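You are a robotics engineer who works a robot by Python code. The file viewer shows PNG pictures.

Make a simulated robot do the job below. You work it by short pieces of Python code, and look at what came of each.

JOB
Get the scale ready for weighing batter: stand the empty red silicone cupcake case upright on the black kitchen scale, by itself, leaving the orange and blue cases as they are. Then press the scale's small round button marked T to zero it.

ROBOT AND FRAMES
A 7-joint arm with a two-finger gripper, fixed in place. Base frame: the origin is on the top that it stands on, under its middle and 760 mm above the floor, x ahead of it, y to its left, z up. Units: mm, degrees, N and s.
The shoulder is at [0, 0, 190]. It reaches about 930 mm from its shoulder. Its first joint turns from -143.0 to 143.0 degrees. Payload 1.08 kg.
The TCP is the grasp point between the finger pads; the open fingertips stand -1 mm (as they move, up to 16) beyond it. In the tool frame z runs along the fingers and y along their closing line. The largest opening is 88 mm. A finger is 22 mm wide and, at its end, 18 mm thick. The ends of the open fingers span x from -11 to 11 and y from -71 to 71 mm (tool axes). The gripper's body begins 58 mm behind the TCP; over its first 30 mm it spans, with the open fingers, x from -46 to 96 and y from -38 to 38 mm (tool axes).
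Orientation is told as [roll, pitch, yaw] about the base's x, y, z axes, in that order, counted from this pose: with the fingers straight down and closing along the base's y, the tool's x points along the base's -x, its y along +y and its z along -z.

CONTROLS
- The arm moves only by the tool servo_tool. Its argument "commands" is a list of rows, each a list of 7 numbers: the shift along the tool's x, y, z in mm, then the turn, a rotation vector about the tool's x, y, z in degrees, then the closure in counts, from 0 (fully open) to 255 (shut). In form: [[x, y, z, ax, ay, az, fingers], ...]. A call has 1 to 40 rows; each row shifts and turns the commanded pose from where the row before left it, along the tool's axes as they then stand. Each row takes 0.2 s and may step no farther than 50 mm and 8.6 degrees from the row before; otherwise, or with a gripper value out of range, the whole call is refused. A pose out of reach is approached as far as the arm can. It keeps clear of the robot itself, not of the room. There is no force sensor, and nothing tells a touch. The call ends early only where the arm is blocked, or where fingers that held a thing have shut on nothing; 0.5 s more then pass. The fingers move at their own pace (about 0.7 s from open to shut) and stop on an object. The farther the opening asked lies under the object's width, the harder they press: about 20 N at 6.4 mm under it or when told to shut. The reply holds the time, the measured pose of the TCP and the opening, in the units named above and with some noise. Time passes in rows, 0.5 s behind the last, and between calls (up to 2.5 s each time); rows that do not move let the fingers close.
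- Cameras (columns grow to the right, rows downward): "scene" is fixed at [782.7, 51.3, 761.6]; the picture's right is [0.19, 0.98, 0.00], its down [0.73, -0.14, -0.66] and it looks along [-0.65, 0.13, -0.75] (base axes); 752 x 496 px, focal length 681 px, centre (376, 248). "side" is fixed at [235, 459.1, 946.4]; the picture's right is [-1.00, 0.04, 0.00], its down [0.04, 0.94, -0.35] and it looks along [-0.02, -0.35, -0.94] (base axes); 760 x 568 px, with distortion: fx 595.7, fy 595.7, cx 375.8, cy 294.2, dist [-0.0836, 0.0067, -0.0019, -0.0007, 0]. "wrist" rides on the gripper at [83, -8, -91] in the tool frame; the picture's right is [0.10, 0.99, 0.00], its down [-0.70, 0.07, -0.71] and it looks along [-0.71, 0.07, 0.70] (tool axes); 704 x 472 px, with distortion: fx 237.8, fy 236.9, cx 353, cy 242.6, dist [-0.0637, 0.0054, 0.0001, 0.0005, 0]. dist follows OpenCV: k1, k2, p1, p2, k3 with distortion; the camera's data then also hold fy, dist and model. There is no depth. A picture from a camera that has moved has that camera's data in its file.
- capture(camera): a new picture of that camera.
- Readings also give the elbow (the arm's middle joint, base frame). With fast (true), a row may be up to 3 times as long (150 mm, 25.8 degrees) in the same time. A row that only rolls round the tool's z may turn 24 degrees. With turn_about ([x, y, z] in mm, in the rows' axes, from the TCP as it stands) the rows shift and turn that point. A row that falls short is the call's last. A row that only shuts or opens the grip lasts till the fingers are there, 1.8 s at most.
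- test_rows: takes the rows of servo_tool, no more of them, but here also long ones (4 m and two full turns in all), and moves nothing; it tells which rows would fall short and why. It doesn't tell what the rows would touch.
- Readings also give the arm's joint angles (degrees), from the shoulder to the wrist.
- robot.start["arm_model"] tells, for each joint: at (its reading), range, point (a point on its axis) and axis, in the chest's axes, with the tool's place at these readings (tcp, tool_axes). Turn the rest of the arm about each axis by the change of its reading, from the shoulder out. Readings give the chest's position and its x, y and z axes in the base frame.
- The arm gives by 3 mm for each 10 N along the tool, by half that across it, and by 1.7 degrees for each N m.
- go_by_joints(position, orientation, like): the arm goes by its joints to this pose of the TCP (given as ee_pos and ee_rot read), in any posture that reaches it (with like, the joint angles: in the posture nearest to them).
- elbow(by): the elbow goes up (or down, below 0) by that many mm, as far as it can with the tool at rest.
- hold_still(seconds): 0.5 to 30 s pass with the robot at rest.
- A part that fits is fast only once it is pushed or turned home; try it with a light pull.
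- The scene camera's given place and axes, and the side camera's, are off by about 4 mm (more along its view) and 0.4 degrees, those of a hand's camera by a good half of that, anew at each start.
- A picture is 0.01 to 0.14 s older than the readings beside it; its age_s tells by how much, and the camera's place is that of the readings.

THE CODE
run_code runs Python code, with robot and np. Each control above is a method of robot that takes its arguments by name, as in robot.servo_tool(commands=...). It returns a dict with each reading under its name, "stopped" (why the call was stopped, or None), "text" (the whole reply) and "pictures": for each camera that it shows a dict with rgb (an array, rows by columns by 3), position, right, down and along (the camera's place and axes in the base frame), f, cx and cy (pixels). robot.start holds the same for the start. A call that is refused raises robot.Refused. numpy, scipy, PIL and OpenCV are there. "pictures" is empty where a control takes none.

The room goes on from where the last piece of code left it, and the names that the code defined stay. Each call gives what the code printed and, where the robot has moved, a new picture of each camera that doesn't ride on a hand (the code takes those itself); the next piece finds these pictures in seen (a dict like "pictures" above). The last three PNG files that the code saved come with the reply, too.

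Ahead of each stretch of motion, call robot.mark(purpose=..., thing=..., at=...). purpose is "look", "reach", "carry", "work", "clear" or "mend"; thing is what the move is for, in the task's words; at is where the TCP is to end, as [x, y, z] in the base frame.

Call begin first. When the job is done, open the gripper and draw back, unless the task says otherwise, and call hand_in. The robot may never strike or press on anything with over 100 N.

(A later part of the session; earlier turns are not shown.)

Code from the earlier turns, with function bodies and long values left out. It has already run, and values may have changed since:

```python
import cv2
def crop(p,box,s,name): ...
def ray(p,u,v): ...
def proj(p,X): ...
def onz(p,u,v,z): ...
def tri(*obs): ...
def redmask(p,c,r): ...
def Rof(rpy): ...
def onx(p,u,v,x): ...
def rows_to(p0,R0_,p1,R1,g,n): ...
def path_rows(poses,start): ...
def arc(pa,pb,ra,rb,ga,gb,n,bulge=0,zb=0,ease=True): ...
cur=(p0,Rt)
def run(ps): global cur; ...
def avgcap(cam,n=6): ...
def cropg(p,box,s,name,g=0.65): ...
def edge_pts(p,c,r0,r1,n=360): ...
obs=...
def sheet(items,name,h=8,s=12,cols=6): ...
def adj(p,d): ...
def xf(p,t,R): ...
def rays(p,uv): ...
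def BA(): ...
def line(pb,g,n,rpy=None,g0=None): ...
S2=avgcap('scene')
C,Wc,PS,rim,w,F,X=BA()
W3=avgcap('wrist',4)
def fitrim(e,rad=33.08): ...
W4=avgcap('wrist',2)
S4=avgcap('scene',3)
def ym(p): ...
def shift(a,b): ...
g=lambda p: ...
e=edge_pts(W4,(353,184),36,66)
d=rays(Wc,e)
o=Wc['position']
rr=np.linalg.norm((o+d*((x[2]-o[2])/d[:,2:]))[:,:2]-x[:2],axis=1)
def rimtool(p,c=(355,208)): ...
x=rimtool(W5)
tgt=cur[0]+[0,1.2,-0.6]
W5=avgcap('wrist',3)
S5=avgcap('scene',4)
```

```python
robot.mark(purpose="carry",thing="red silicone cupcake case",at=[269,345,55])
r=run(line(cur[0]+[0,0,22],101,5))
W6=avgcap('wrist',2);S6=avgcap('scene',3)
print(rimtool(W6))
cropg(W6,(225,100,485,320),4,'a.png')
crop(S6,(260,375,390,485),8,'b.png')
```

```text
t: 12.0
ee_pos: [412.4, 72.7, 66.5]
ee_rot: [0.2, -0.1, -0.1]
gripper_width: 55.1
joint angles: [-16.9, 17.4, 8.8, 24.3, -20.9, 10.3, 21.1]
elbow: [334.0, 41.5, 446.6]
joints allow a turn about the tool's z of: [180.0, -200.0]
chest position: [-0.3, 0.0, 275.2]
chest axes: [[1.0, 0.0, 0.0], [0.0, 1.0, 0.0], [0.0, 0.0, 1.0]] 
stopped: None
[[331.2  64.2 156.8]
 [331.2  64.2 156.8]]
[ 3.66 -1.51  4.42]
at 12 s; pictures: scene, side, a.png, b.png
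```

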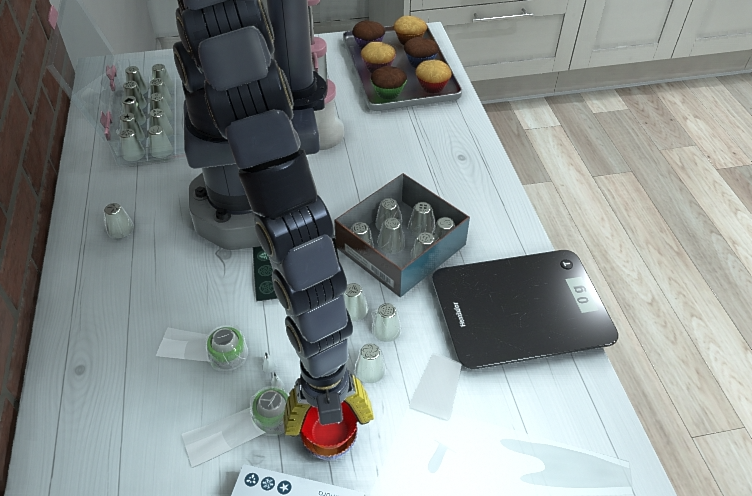

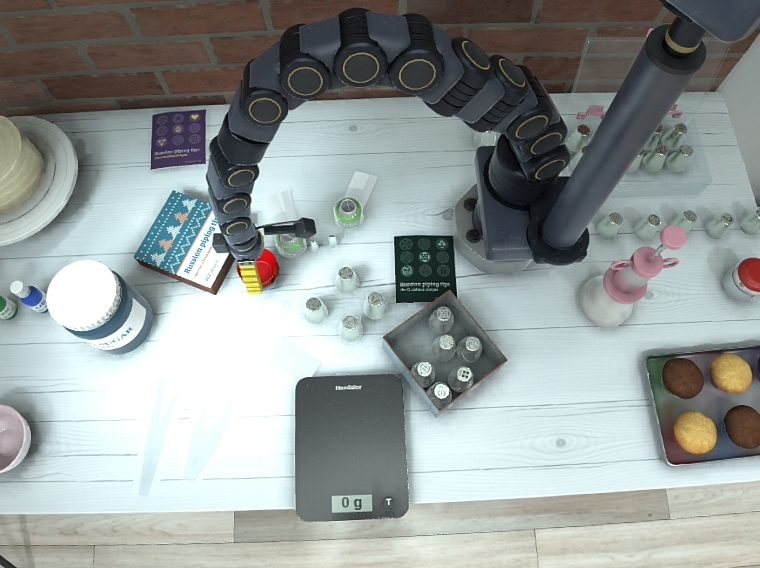

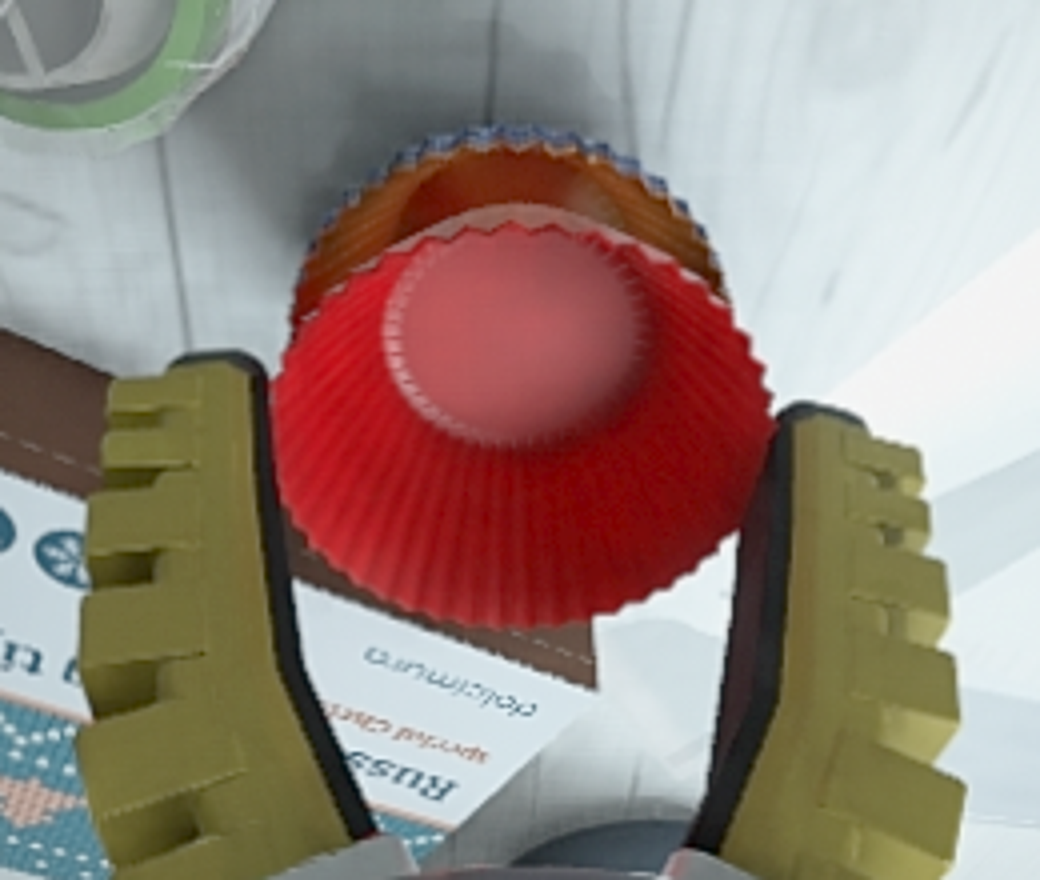

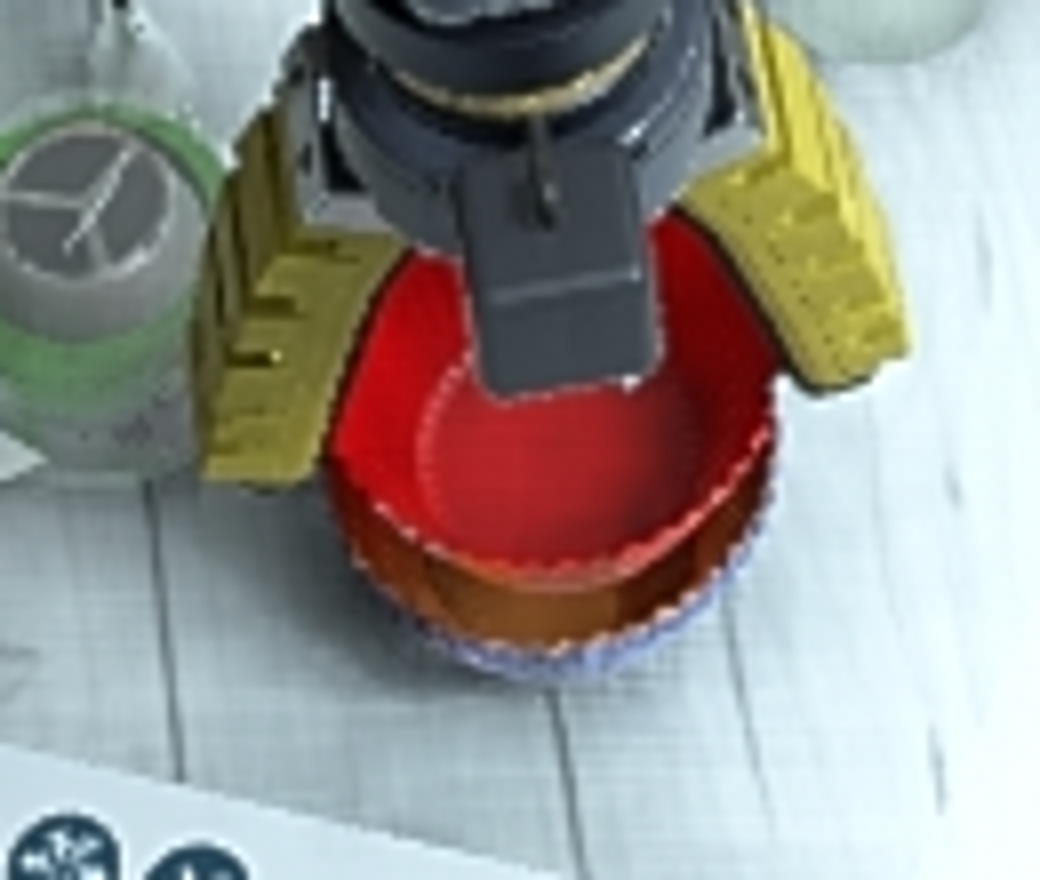

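```python
from scipy.interpolate import BSpline
def bez(ctrl,n,g):
    ctrl=np.array(ctrl,float);k=3;m=len(ctrl)
    t=np.r_[[0]*k,np.linspace(0,1,m-k+1),[1]*k];sp=BSpline(t,ctrl,k)
    u=np.linspace(0,1,1000);pts=sp(u);L=np.r_[0,np.cumsum(np.linalg.norm(np.diff(pts,axis=0),axis=1))]
    out=[]
    for i in range(1,n+1):
        s=i/n;s=(1-np.cos(np.pi*s))/2
        out.append((sp(np.interp(s*L[-1],L,u)),cur[1],g))
    return out
a=cur[0]
ps=bez([a,a+[0,0,22],[410,90,108],[375,220,110],[278,337,100],[270,345,78],[270,345,55.0]],22,101)
print(np.array([p[0] for p in ps]).round())
t=robot.test_rows(commands=path_rows(ps,cur))['text'];print(t)
if t.startswith('every'):
    r=run(ps)
    W7=avgcap('wrist',2);S7=avgcap('scene',3)
    cropg(W7,(0,0,704,472),2,'a.png')
    crop(S7,(420,215,630,385),5,'b.png')
```

```text
[[413.  72.  68.]
 [413.  72.  74.]
 [413.  74.  83.]
 [411.  81.  93.]
 [408.  94. 100.]
 [404. 111. 104.]
 [399. 131. 107.]
 [392. 153. 108.]
 [384. 176. 109.]
 [374. 199. 108.]
 [363. 222. 108.]
 [349. 244. 107.]
 [335. 265. 105.]
 [321. 284. 103.]
 [307. 302. 101.]
 [294. 317.  97.]
 [283. 331.  91.]
 [275. 340.  82.]
 [271. 344.  71.]
 [270. 345.  62.]
 [270. 345.  57.]
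 [270. 345.  55.]]
every row is in reach
t: 16.7
ee_pos: [270.1, 346.1, 55.9]
ee_rot: [0.4, 0.0, -0.1]
gripper_width: 55.6
joint angles: [-50.1, 18.9, -2.0, 22.8, 4.5, 10.7, 49.9]
elbow: [215.6, 275.2, 431.9]
joints allow a turn about the tool's z of: [130.0, -230.0]
chest position: [-0.3, 0.0, 275.2]
chest axes: [[1.0, 0.0, 0.0], [0.0, 1.0, 0.0], [0.0, 0.0, 1.0]] 
stopped: None
[[186.3 336.5 145.7]
 [186.3 336.5 145.7]]
at 17 s; pictures: scene, side, a.png, b.png
```

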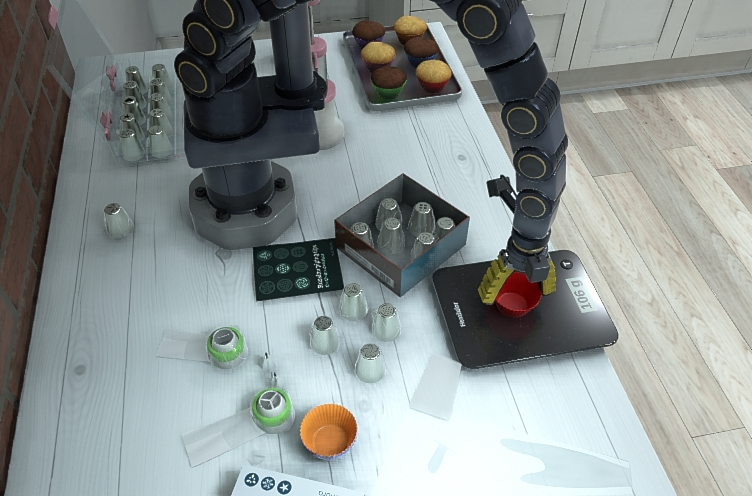

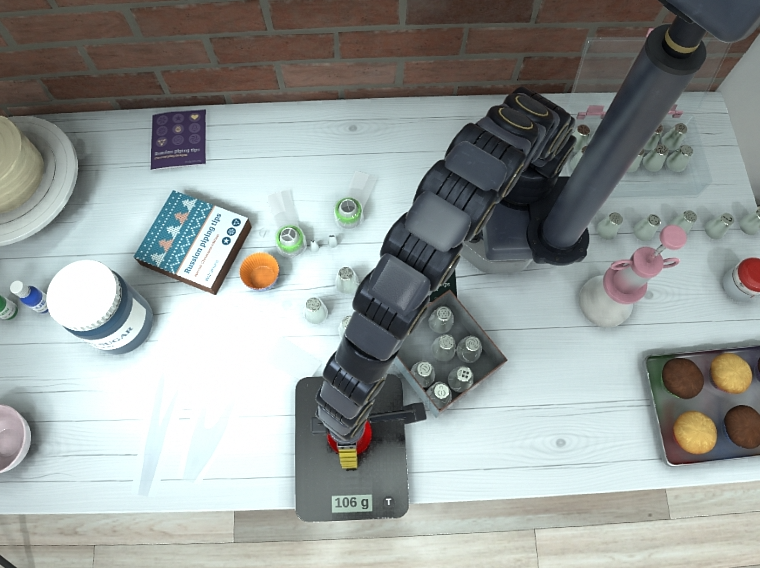

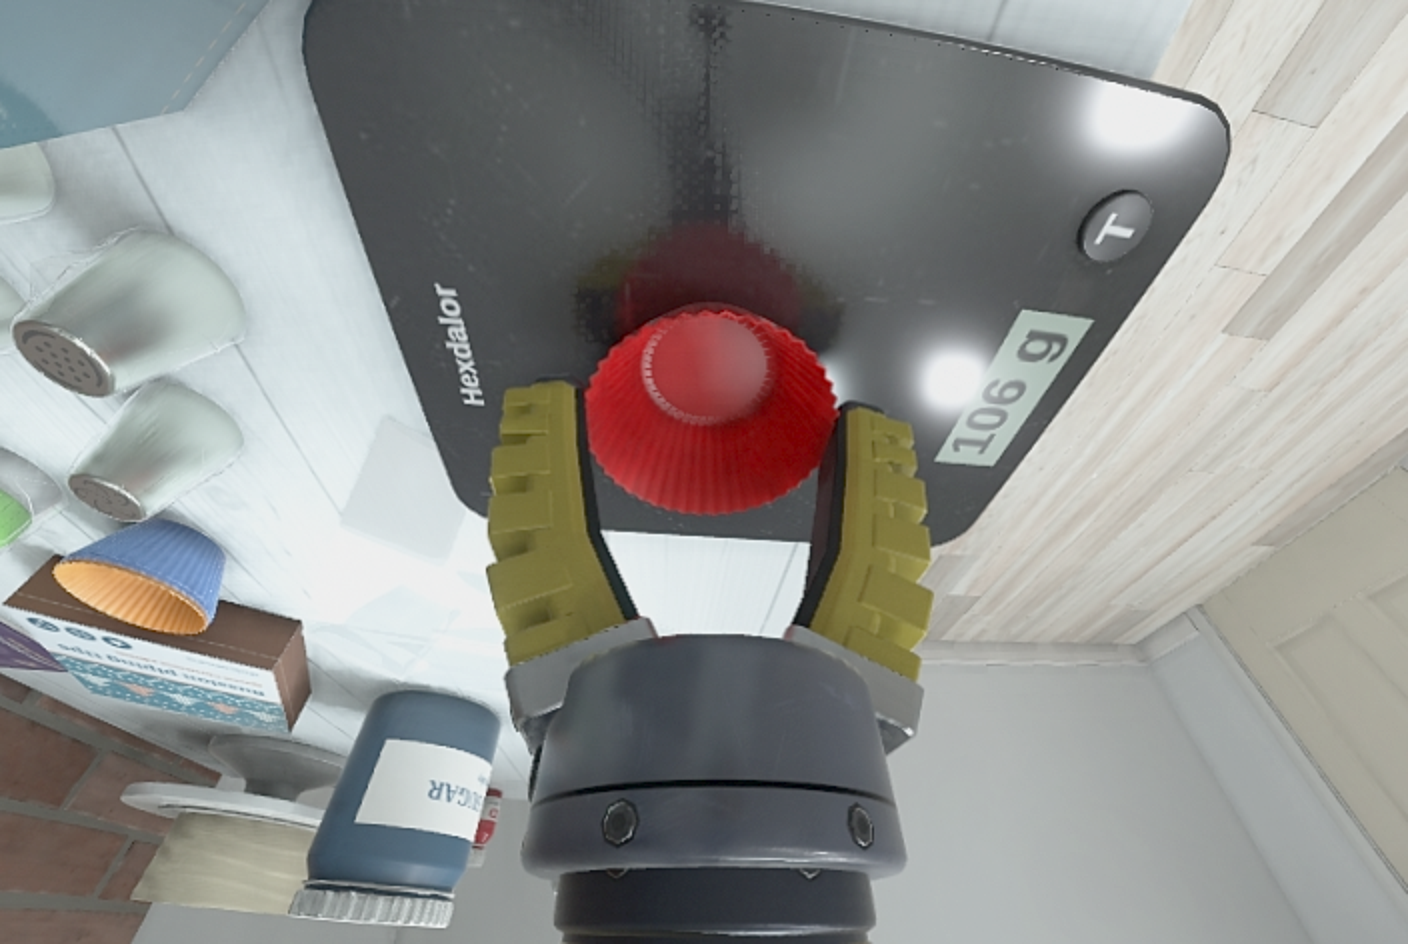

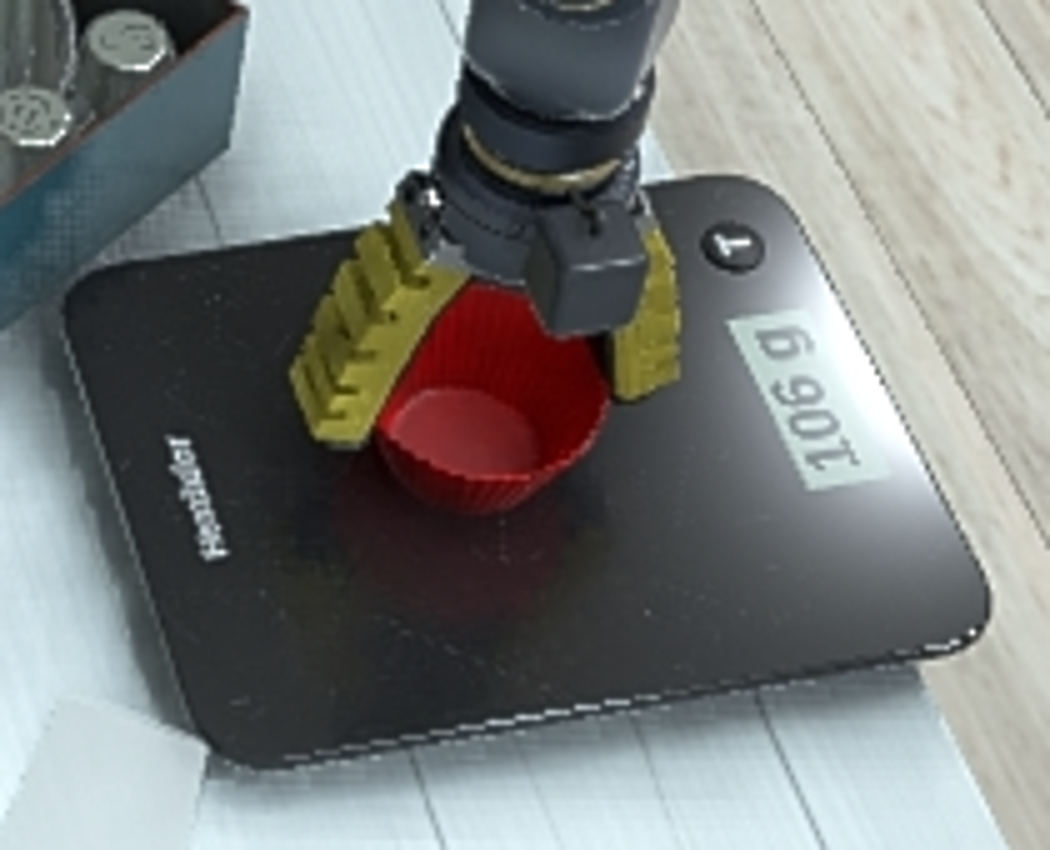

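```python
C7=xf(Wc,np.array([269.8,345.5,55.3]),Rof([0.3,0,-0.1]))
print([onz(C7,1118/2-.5,226/2-.5,z).round(1) for z in(17,18,19,20)], tri((C7,1118/2-.5,226/2-.5),(C['S'],*obs['T']['S']),(C['D'],*obs['T']['D'])))
print(tri((C7,1022/2-.5,310/2-.5),(C['S'],*obs['lcd1']['S']),(C['D'],*obs['lcd1']['D'])))
robot.mark(purpose="clear",thing="red silicone cupcake case",at=[270,345,80])
a=cur[0]
r=run([(a,cur[1],65),(a,cur[1],65),(a+[0,0,3],cur[1],65),(a+[0,0,14],cur[1],65),(a+[0,0,25],cur[1],65)])
robot.mark(purpose="reach",thing="scale's round button marked T",at=[216,445,46])
a=cur[0]
ps=bez([a,a+[-10,18,6],[222,434,86],[216,445,68],[216,445,46]],10,255)
gs=[65,90,130,170,210,255,255,255,255,255]
ps=[(p,R,g_) for (p,R,_),g_ in zip(ps,gs)]
t=robot.test_rows(commands=path_rows(ps,cur))['text'];print(t)
if t.startswith('every'):
    r=run(ps)
    W8=avgcap('wrist',2);S8=avgcap('scene',3)
    cropg(W8,(225,110,485,330),5,'a.png')
    crop(S8,(480,200,630,340),7,'b.png')
```

```text
[array([214. , 447.6,  17. ]), array([213.9, 446.7,  18. ]), array([213.7, 445.9,  19. ]), array([213.5, 445. ,  20. ])] (array([215.1, 446. ,  17.8]), [1.4, 0.5, 1.0])
(array([240.4, 434.5,  15.9]), [0.5, 0.3, 0.5])
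t: 18.4
ee_pos: [268.1, 346.8, 80.1]
ee_rot: [-0.2, 0.1, -0.3]
gripper_width: 67.0
joint angles: [-50.2, 17.7, -2.4, 22.8, 4.9, 11.9, 50.2]
elbow: [208.0, 273.3, 448.7]
joints allow a turn about the tool's z of: [130.0, -230.0]
chest position: [-0.3, 0.0, 275.2]
chest axes: [[1.0, 0.0, 0.0], [0.0, 1.0, 0.0], [0.0, 0.0, 1.0]] 
stopped: None
every row is in reach
t: 20.9
ee_pos: [214.7, 445.1, 46.5]
ee_rot: [-0.1, 0.0, -0.2]
gripper_width: 0.0
joint angles: [-54.9, 22.2, -8.1, 16.8, 8.9, 15.2, 63.8]
elbow: [160.9, 337.0, 401.2]
joints allow a turn about the tool's z of: [100.0, -230.0]
chest position: [-0.3, 0.0, 275.2]
chest axes: [[1.0, 0.0, 0.0], [0.0, 1.0, 0.0], [0.0, 0.0, 1.0]] 
stopped: None
[[131.  436.7 136.9]
 [131.  436.7 136.9]]
at 21 s; pictures: scene, side, a.png, b.png
```

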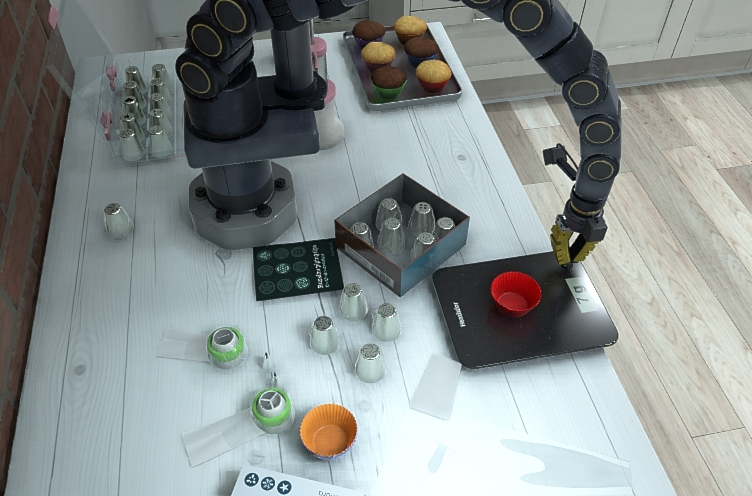

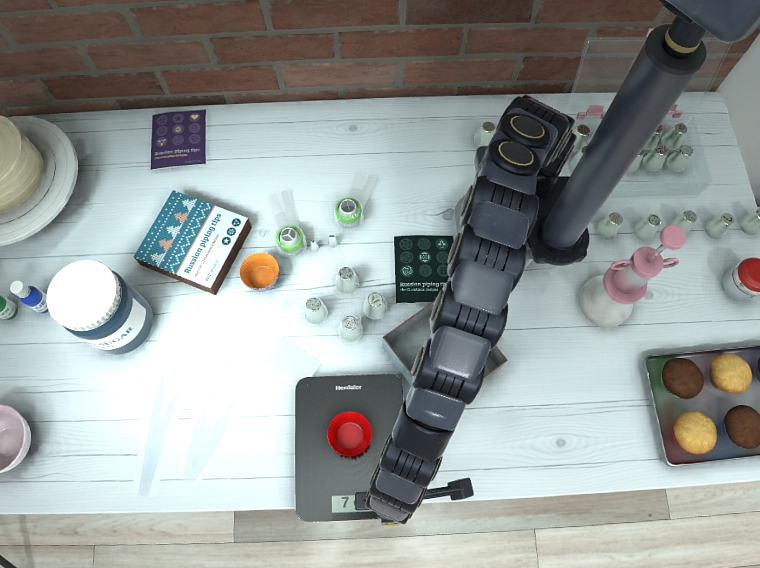

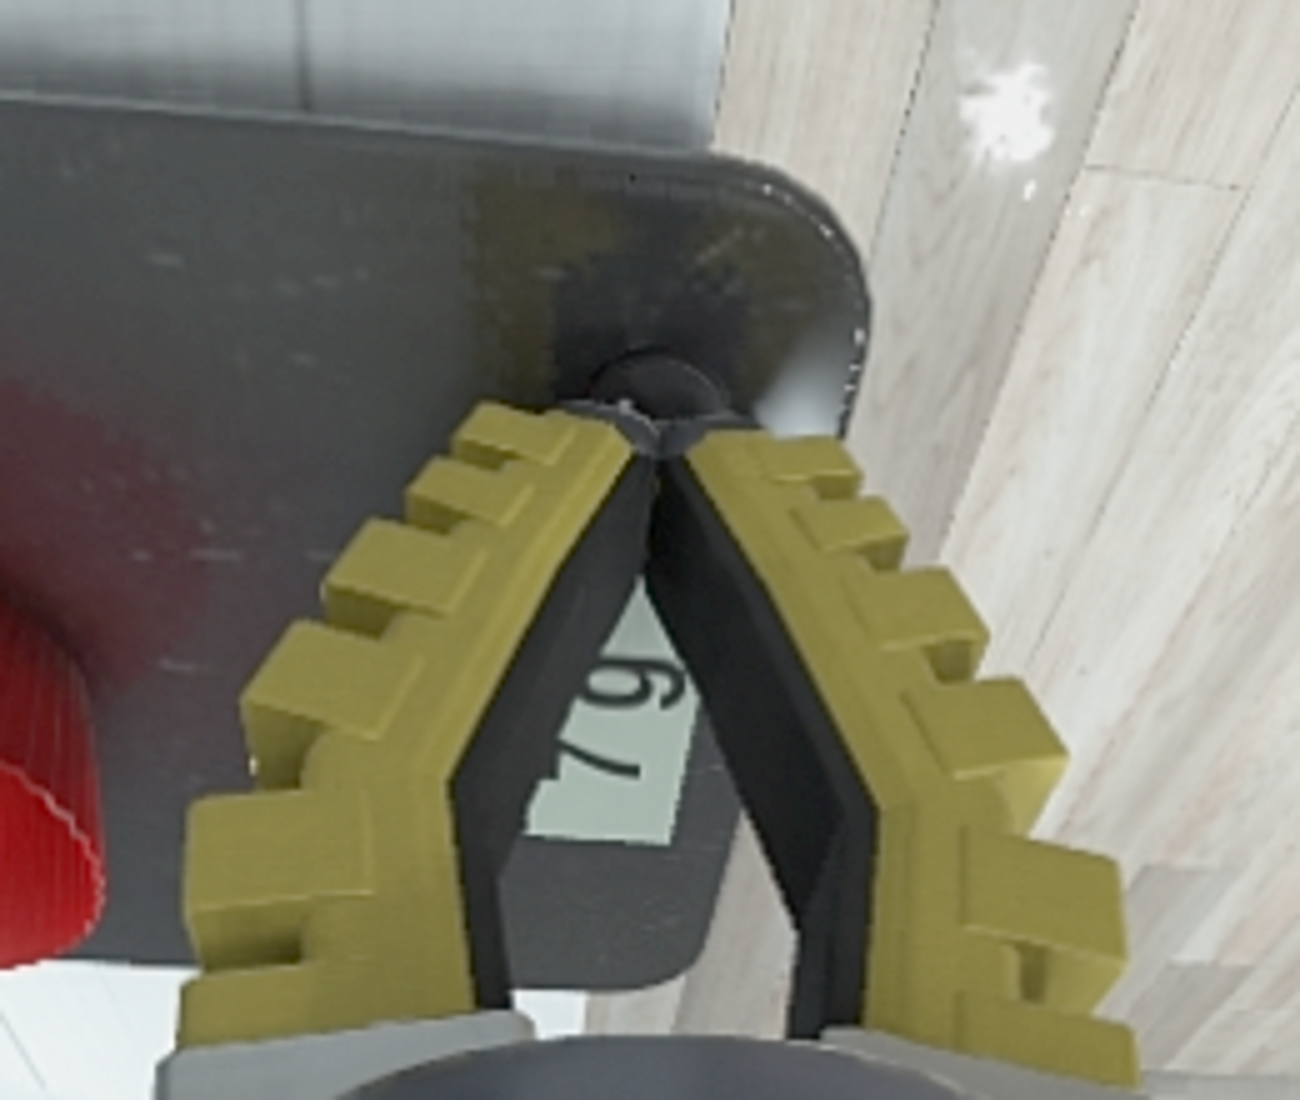

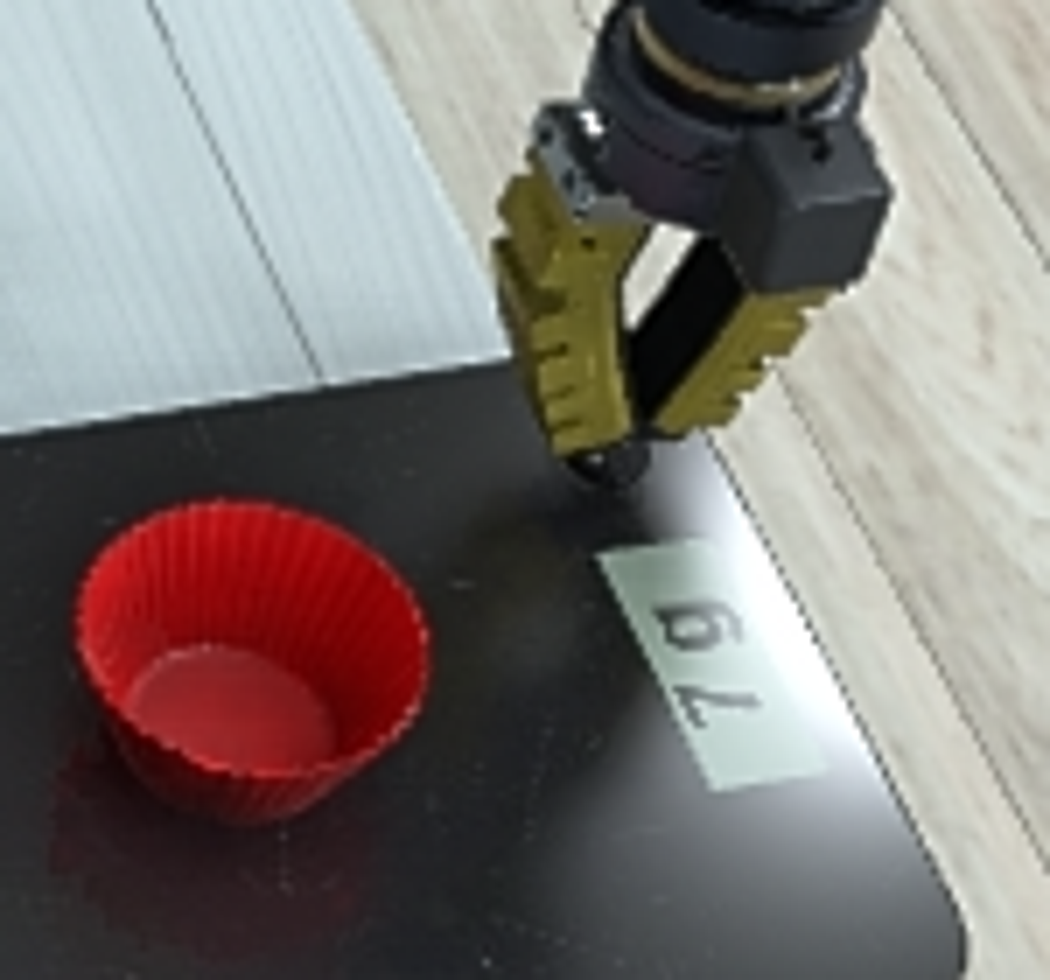

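```python
W8=avgcap('wrist',10)
cropg(W8,(310,170,405,215),13,'a.png',0.5)
cropg(W7,(530,85,590,145),14,'b.png',0.7)
for nm,uv in dict(Lout=(482,402),Lcap=(575,399),Lcap2=(620,403),mid=(657,430),Rcap2=(690,416),Rcap=(735,413),Rout=(840,437),meet=(657,455)).items():
    print(nm,[onx(Wc,225+uv[0]/5-.5,110+uv[1]/5-.5,x) for x in(8,9,10.6)])
print('far meet',[onx(Wc,225+643/5-.5,110+580/5-.5,x) for x in(-8,-9,-10.6)])
C8=xf(Wc,np.array([214.7,445.0,46.2]),Rof([0,0,-0.1]))
print([onz(C8,225+u/5-.5,110+v/5-.5,18.3).round(1) for u,v in((592,392),(655,351),(722,397))], onz(C8,225+671/5-.5,110+845/5-.5,15.9),onz(C8,225+523/5-.5,110+835/5-.5,15.9))
print('edge',onz(C8,225+716/5-.5,110+120/5-.5,0))
print([onz(C7,u/2-.5,v/2-.5,18.3).round(1) for u,v in((1083,240),(1130,191),(1153,215),(1105,262))])
```

```text
[[131.  436.7 136.9]
 [131.  436.7 136.9]
 [131.  436.7 136.9]
 [131.  436.7 136.9]
 [131.  436.7 136.9]
 [131.  436.7 136.9]
 [131.  436.7 136.9]
 [131.  436.7 136.9]
 [131.  436.7 136.9]
 [131.  436.7 136.9]]
Lout [array([  8. , -18.5,  16.7]), array([  9. , -18.4,  15.2]), array([ 10.6, -18.2,  12.7])]
Lcap [array([ 8. , -8.8, 18.8]), array([ 9. , -8.8, 17.3]), array([10.6, -8.8, 14.8])]
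Lcap2 [array([ 8. , -3.9, 18.8]), array([ 9. , -4. , 17.3]), array([10.6, -4.1, 14.8])]
mid [array([ 8. ,  0.1, 14.3]), array([ 9. , -0.1, 12.8]), array([10.6, -0.3, 10.4])]
Rcap2 [array([ 8. ,  3.7, 17.5]), array([ 9. ,  3.5, 16. ]), array([10.6,  3.2, 13.5])]
Rcap [array([ 8. ,  8.6, 18.9]), array([ 9. ,  8.4, 17.3]), array([10.6,  8. , 14.8])]
Rout [array([ 8. , 19.9, 16.1]), array([ 9. , 19.5, 14.6]), array([10.6, 18.8, 12.1])]
meet [array([ 8. , -0. ,  9.7]), array([ 9. , -0.1,  8.3]), array([10.6, -0.4,  6. ])]
far meet [array([-8. ,  0.3,  8.5]), array([-9. ,  0.4,  9.7]), array([-10.6,   0.6,  11.5])]
[array([211.3, 438.2,  18.3]), array([205.2, 444.8,  18.3]), array([210.4, 453.3,  18.3])] [300.86206026 458.46625351  15.9       ] [300.57097699 433.15443676  15.9       ]
edge [185.5668243  449.77535247   0.        ]
[array([218.5, 439.1,  18.3]), array([205.7, 444.1,  18.3]), array([209.8, 454.2,  18.3]), array([222.9, 449.1,  18.3])]
at 21 s; pictures: a.png, b.png
```

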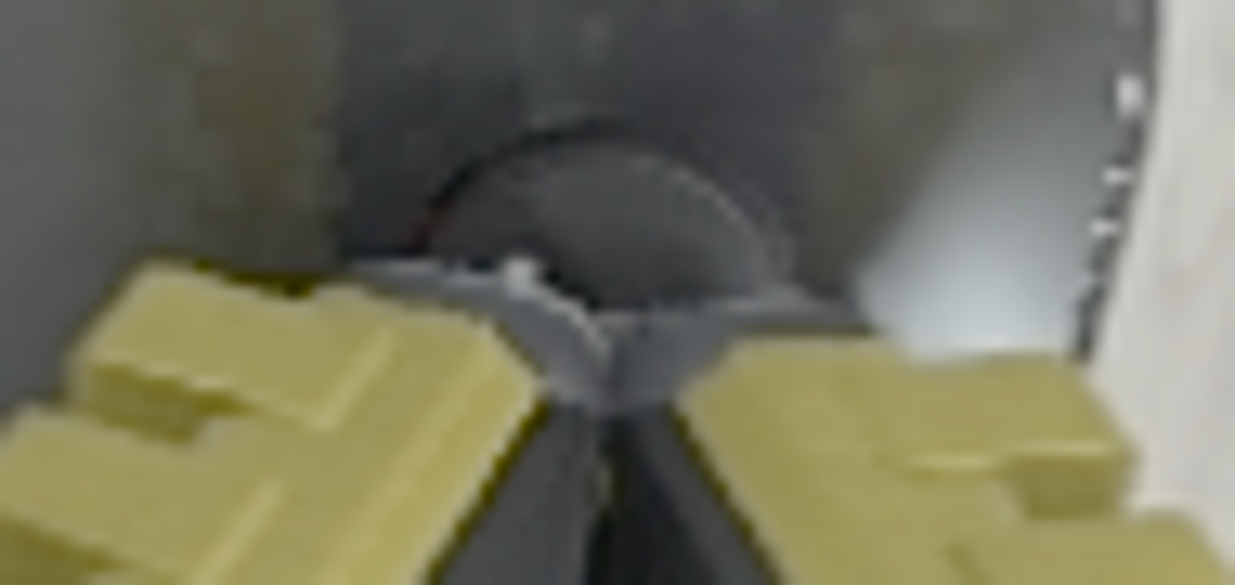

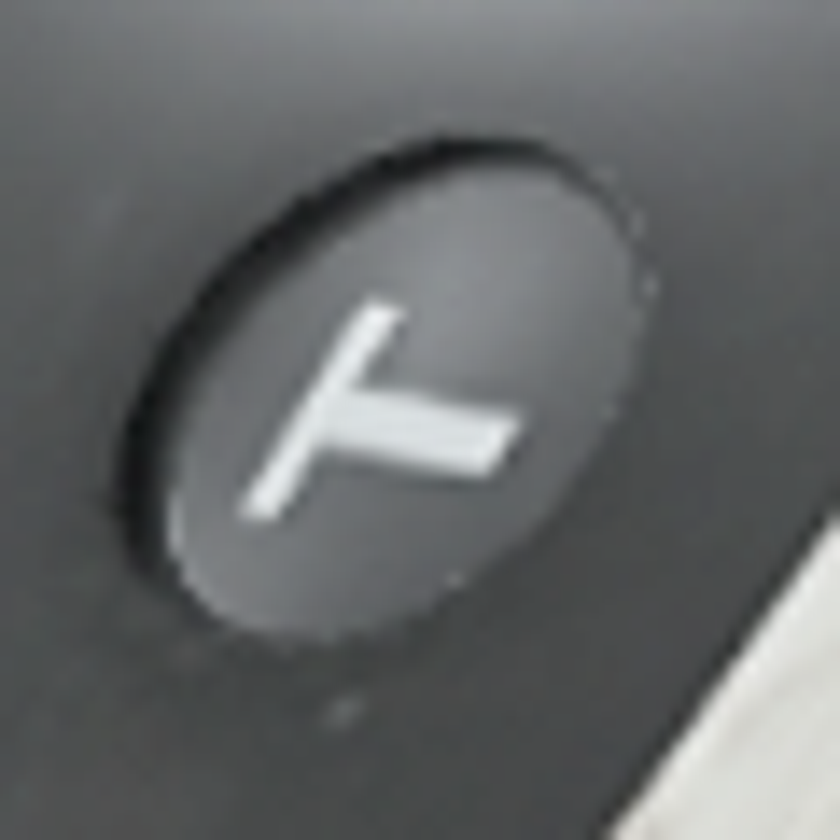

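```python
robot.mark(purpose="work",thing="scale's round button marked T",at=[215.5,445.3,30.5])
r=run(line([215.5,445.3,30.5],255,5))
W9=avgcap('wrist',1);S9=avgcap('scene',1)
cropg(W9,(225,110,485,330),5,'a.png')
crop(S9,(480,200,630,340),7,'b.png')
```

```text
t: 22.1
ee_pos: [216.2, 446.3, 33.7]
ee_rot: [-0.1, 0.0, -0.2]
gripper_width: 0.0
joint angles: [-54.5, 22.9, -8.3, 16.6, 8.5, 14.8, 64.2]
elbow: [162.5, 338.7, 388.3]
joints allow a turn about the tool's z of: [100.0, -230.0]
chest position: [-0.3, 0.0, 275.2]
chest axes: [[1.0, 0.0, 0.0], [0.0, 1.0, 0.0001], [0.0, -0.0001, 1.0]] 
stopped: None
[[132.1 436.9 124.9]]
at 22 s; pictures: scene, side, a.png, b.png
```

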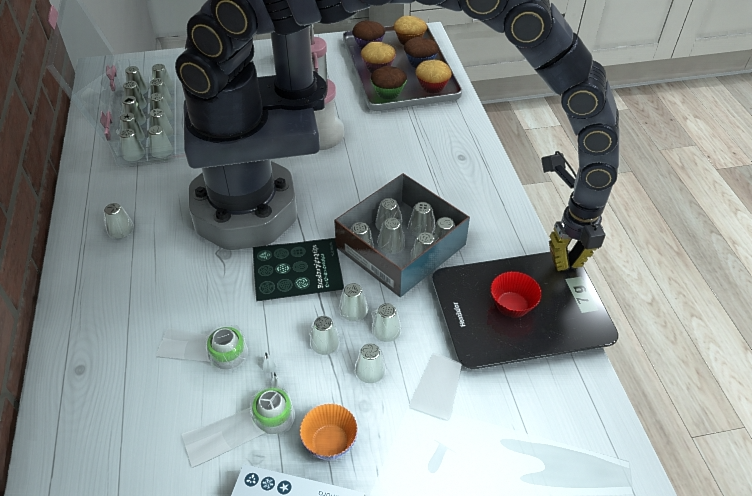

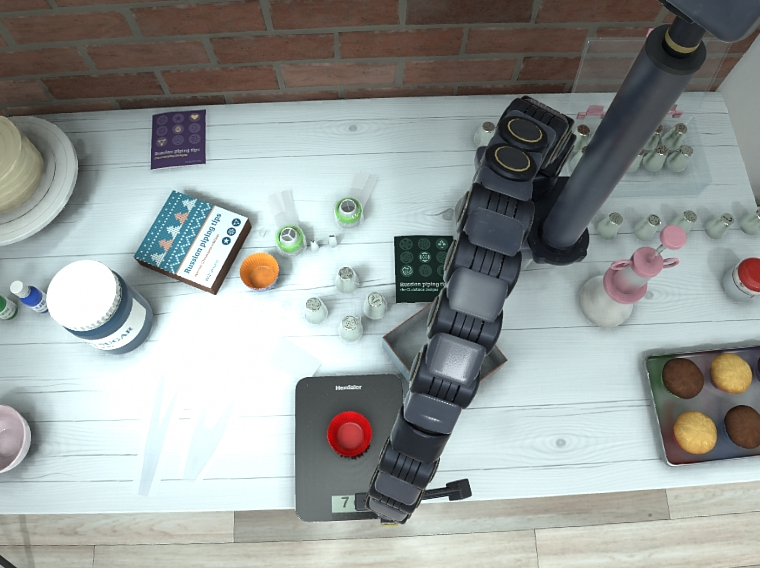

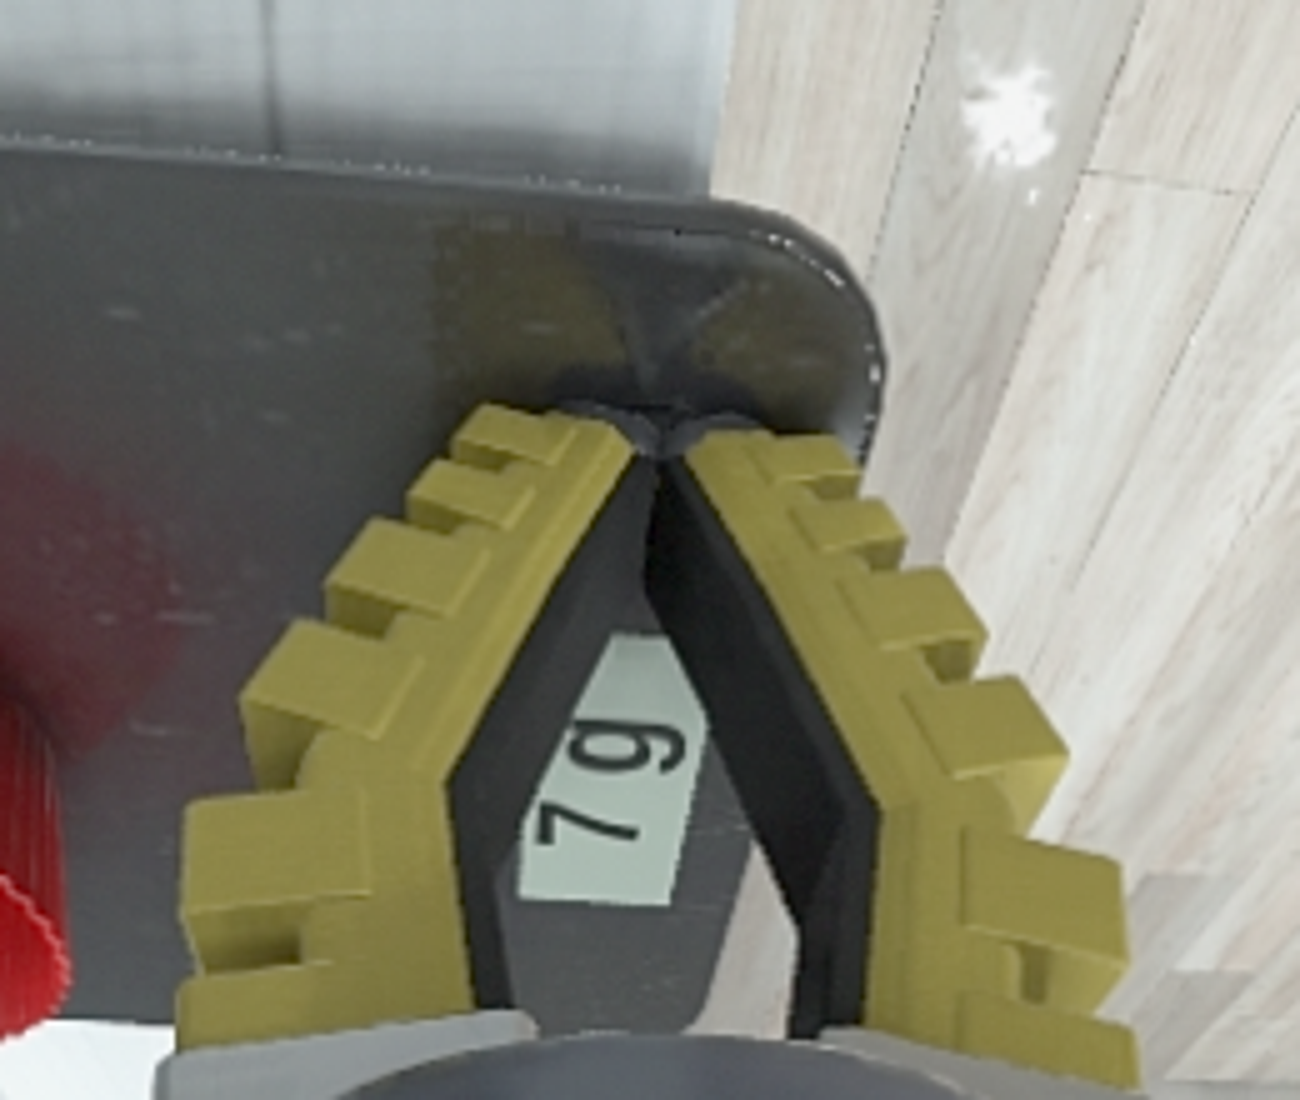

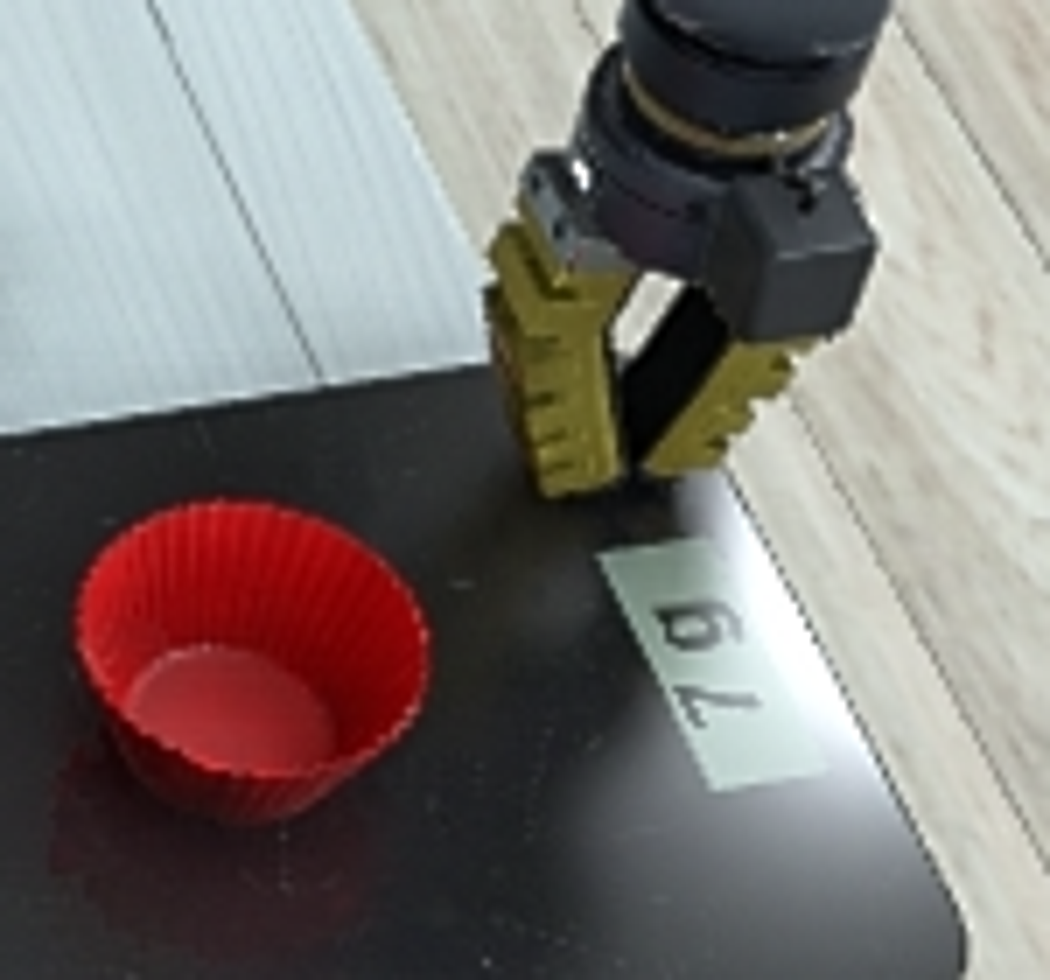

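```python
robot.mark(purpose="clear",thing="scale's round button marked T",at=[215.5,445.3,50])
r=run(line([215.5,445.3,50],255,4))
W10=avgcap('wrist',1);S10=avgcap('scene',1)
cropg(W10,(225,110,485,330),4,'a.png')
crop(S10,(480,200,630,340),6,'b.png')
```

```text
t: 23.2
ee_pos: [215.7, 444.4, 50.3]
ee_rot: [-0.1, 0.0, -0.2]
gripper_width: 0.0
joint angles: [-54.8, 22.1, -8.2, 16.8, 9.1, 15.3, 63.7]
elbow: [161.3, 336.6, 403.5]
joints allow a turn about the tool's z of: [100.0, -230.0]
chest position: [-0.3, 0.0, 275.2]
chest axes: [[1.0, 0.0, 0.0], [0.0, 1.0, 0.0], [0.0, 0.0, 1.0]] 
stopped: None
[[132.2 437.5 140.8]]
at 23 s; pictures: scene, side, a.png, b.png
```

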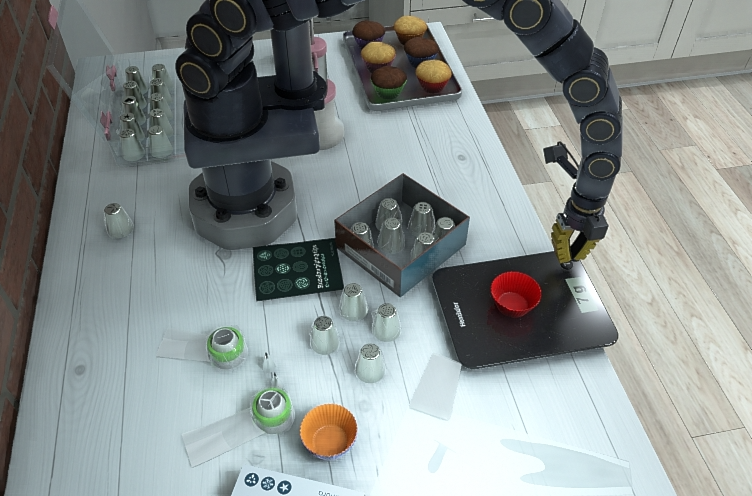

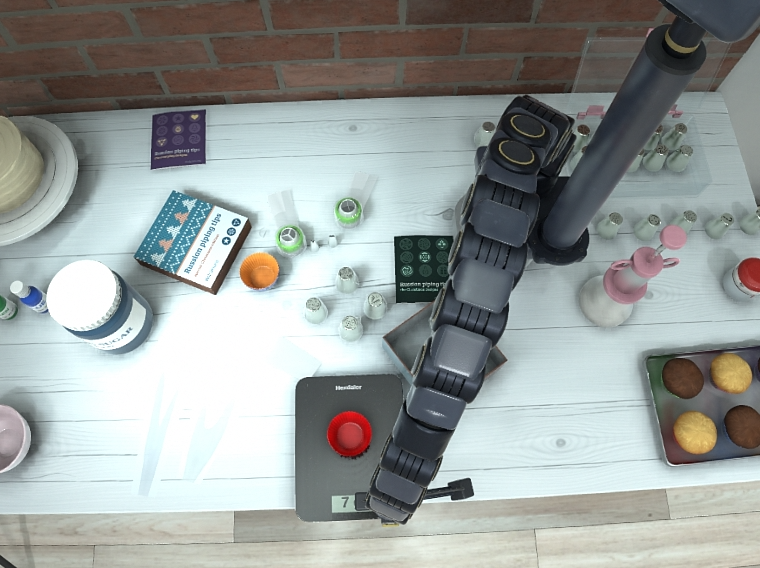

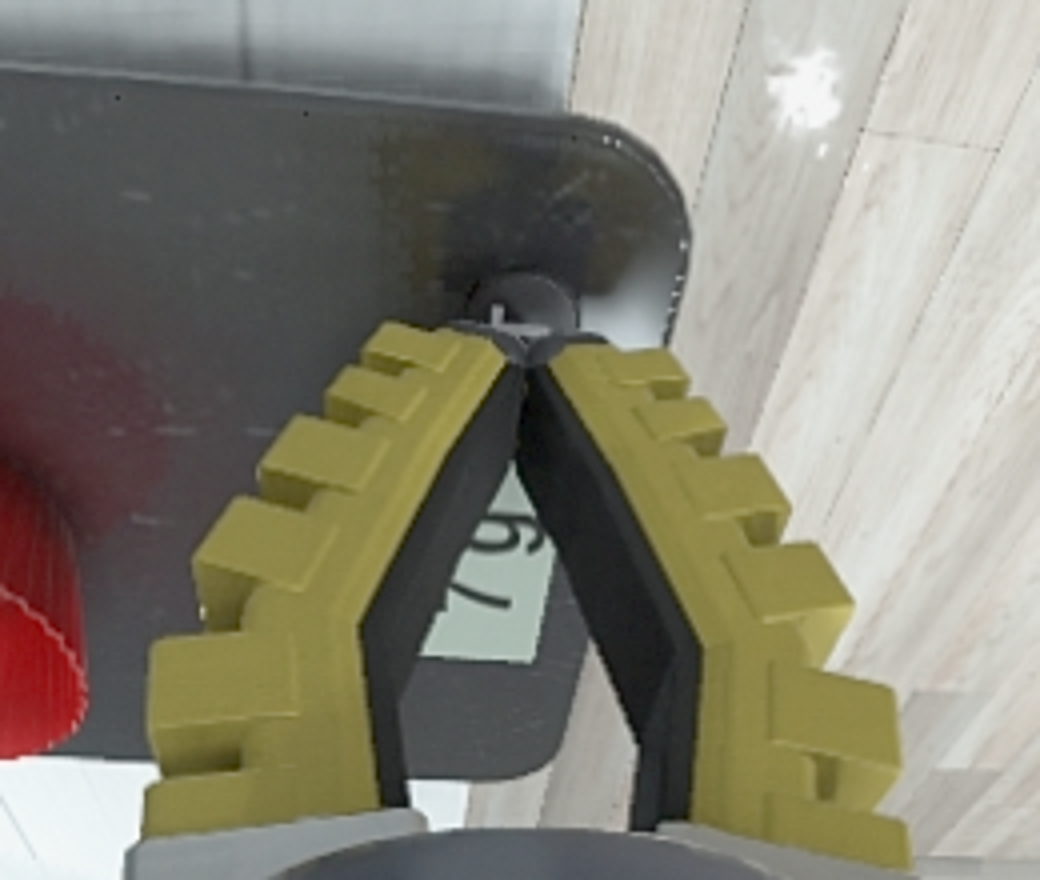

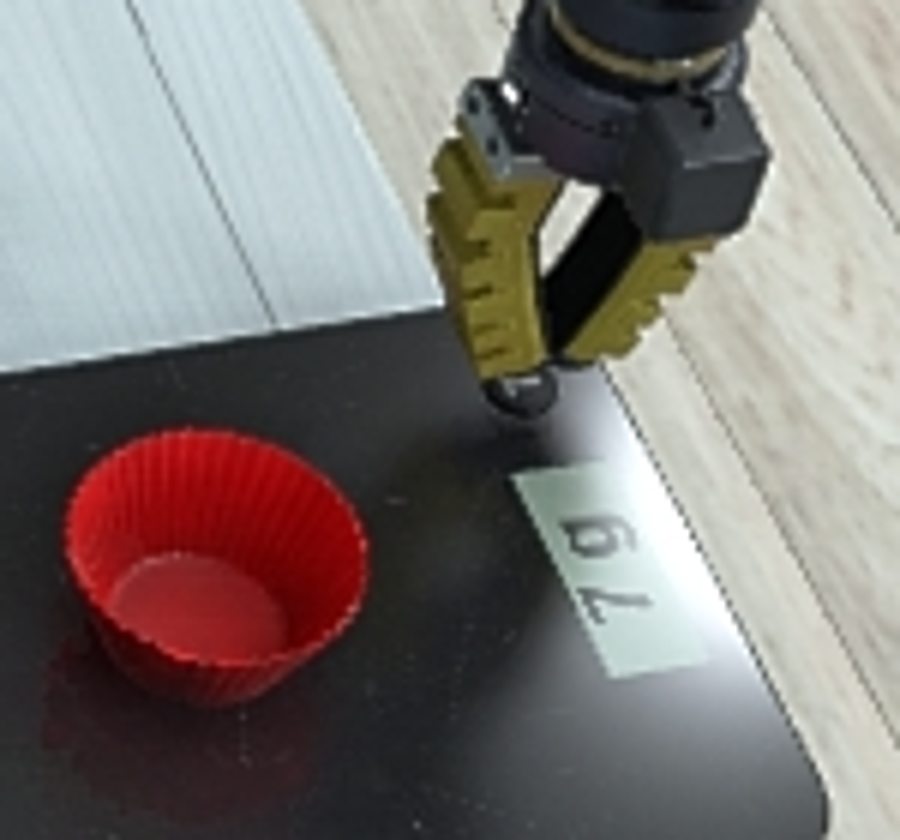

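```python
print(robot.hold_still(seconds=1.5)['text'])
W10=avgcap('wrist',1)
cropg(W10,(225,110,485,330),4,'a.png')
cropg(W9,(310,170,405,215),13,'b.png',0.45)
```

```text
t: 24.7
ee_pos: [215.8, 444.5, 50.3]
ee_rot: [-0.1, 0.0, -0.2]
gripper_width: 0.0
joint angles: [-54.8, 22.1, -8.2, 16.8, 9.1, 15.3, 63.7]
elbow: [161.3, 336.6, 403.5]
chest position: [-0.3, 0.0, 275.2]
chest axes: [[1.0, 0.0, 0.0], [0.0, 1.0, 0.0], [0.0, 0.0, 1.0]]
[[132.4 437.6 140.8]]
at 25 s; pictures: scene, side, a.png, b.png
```

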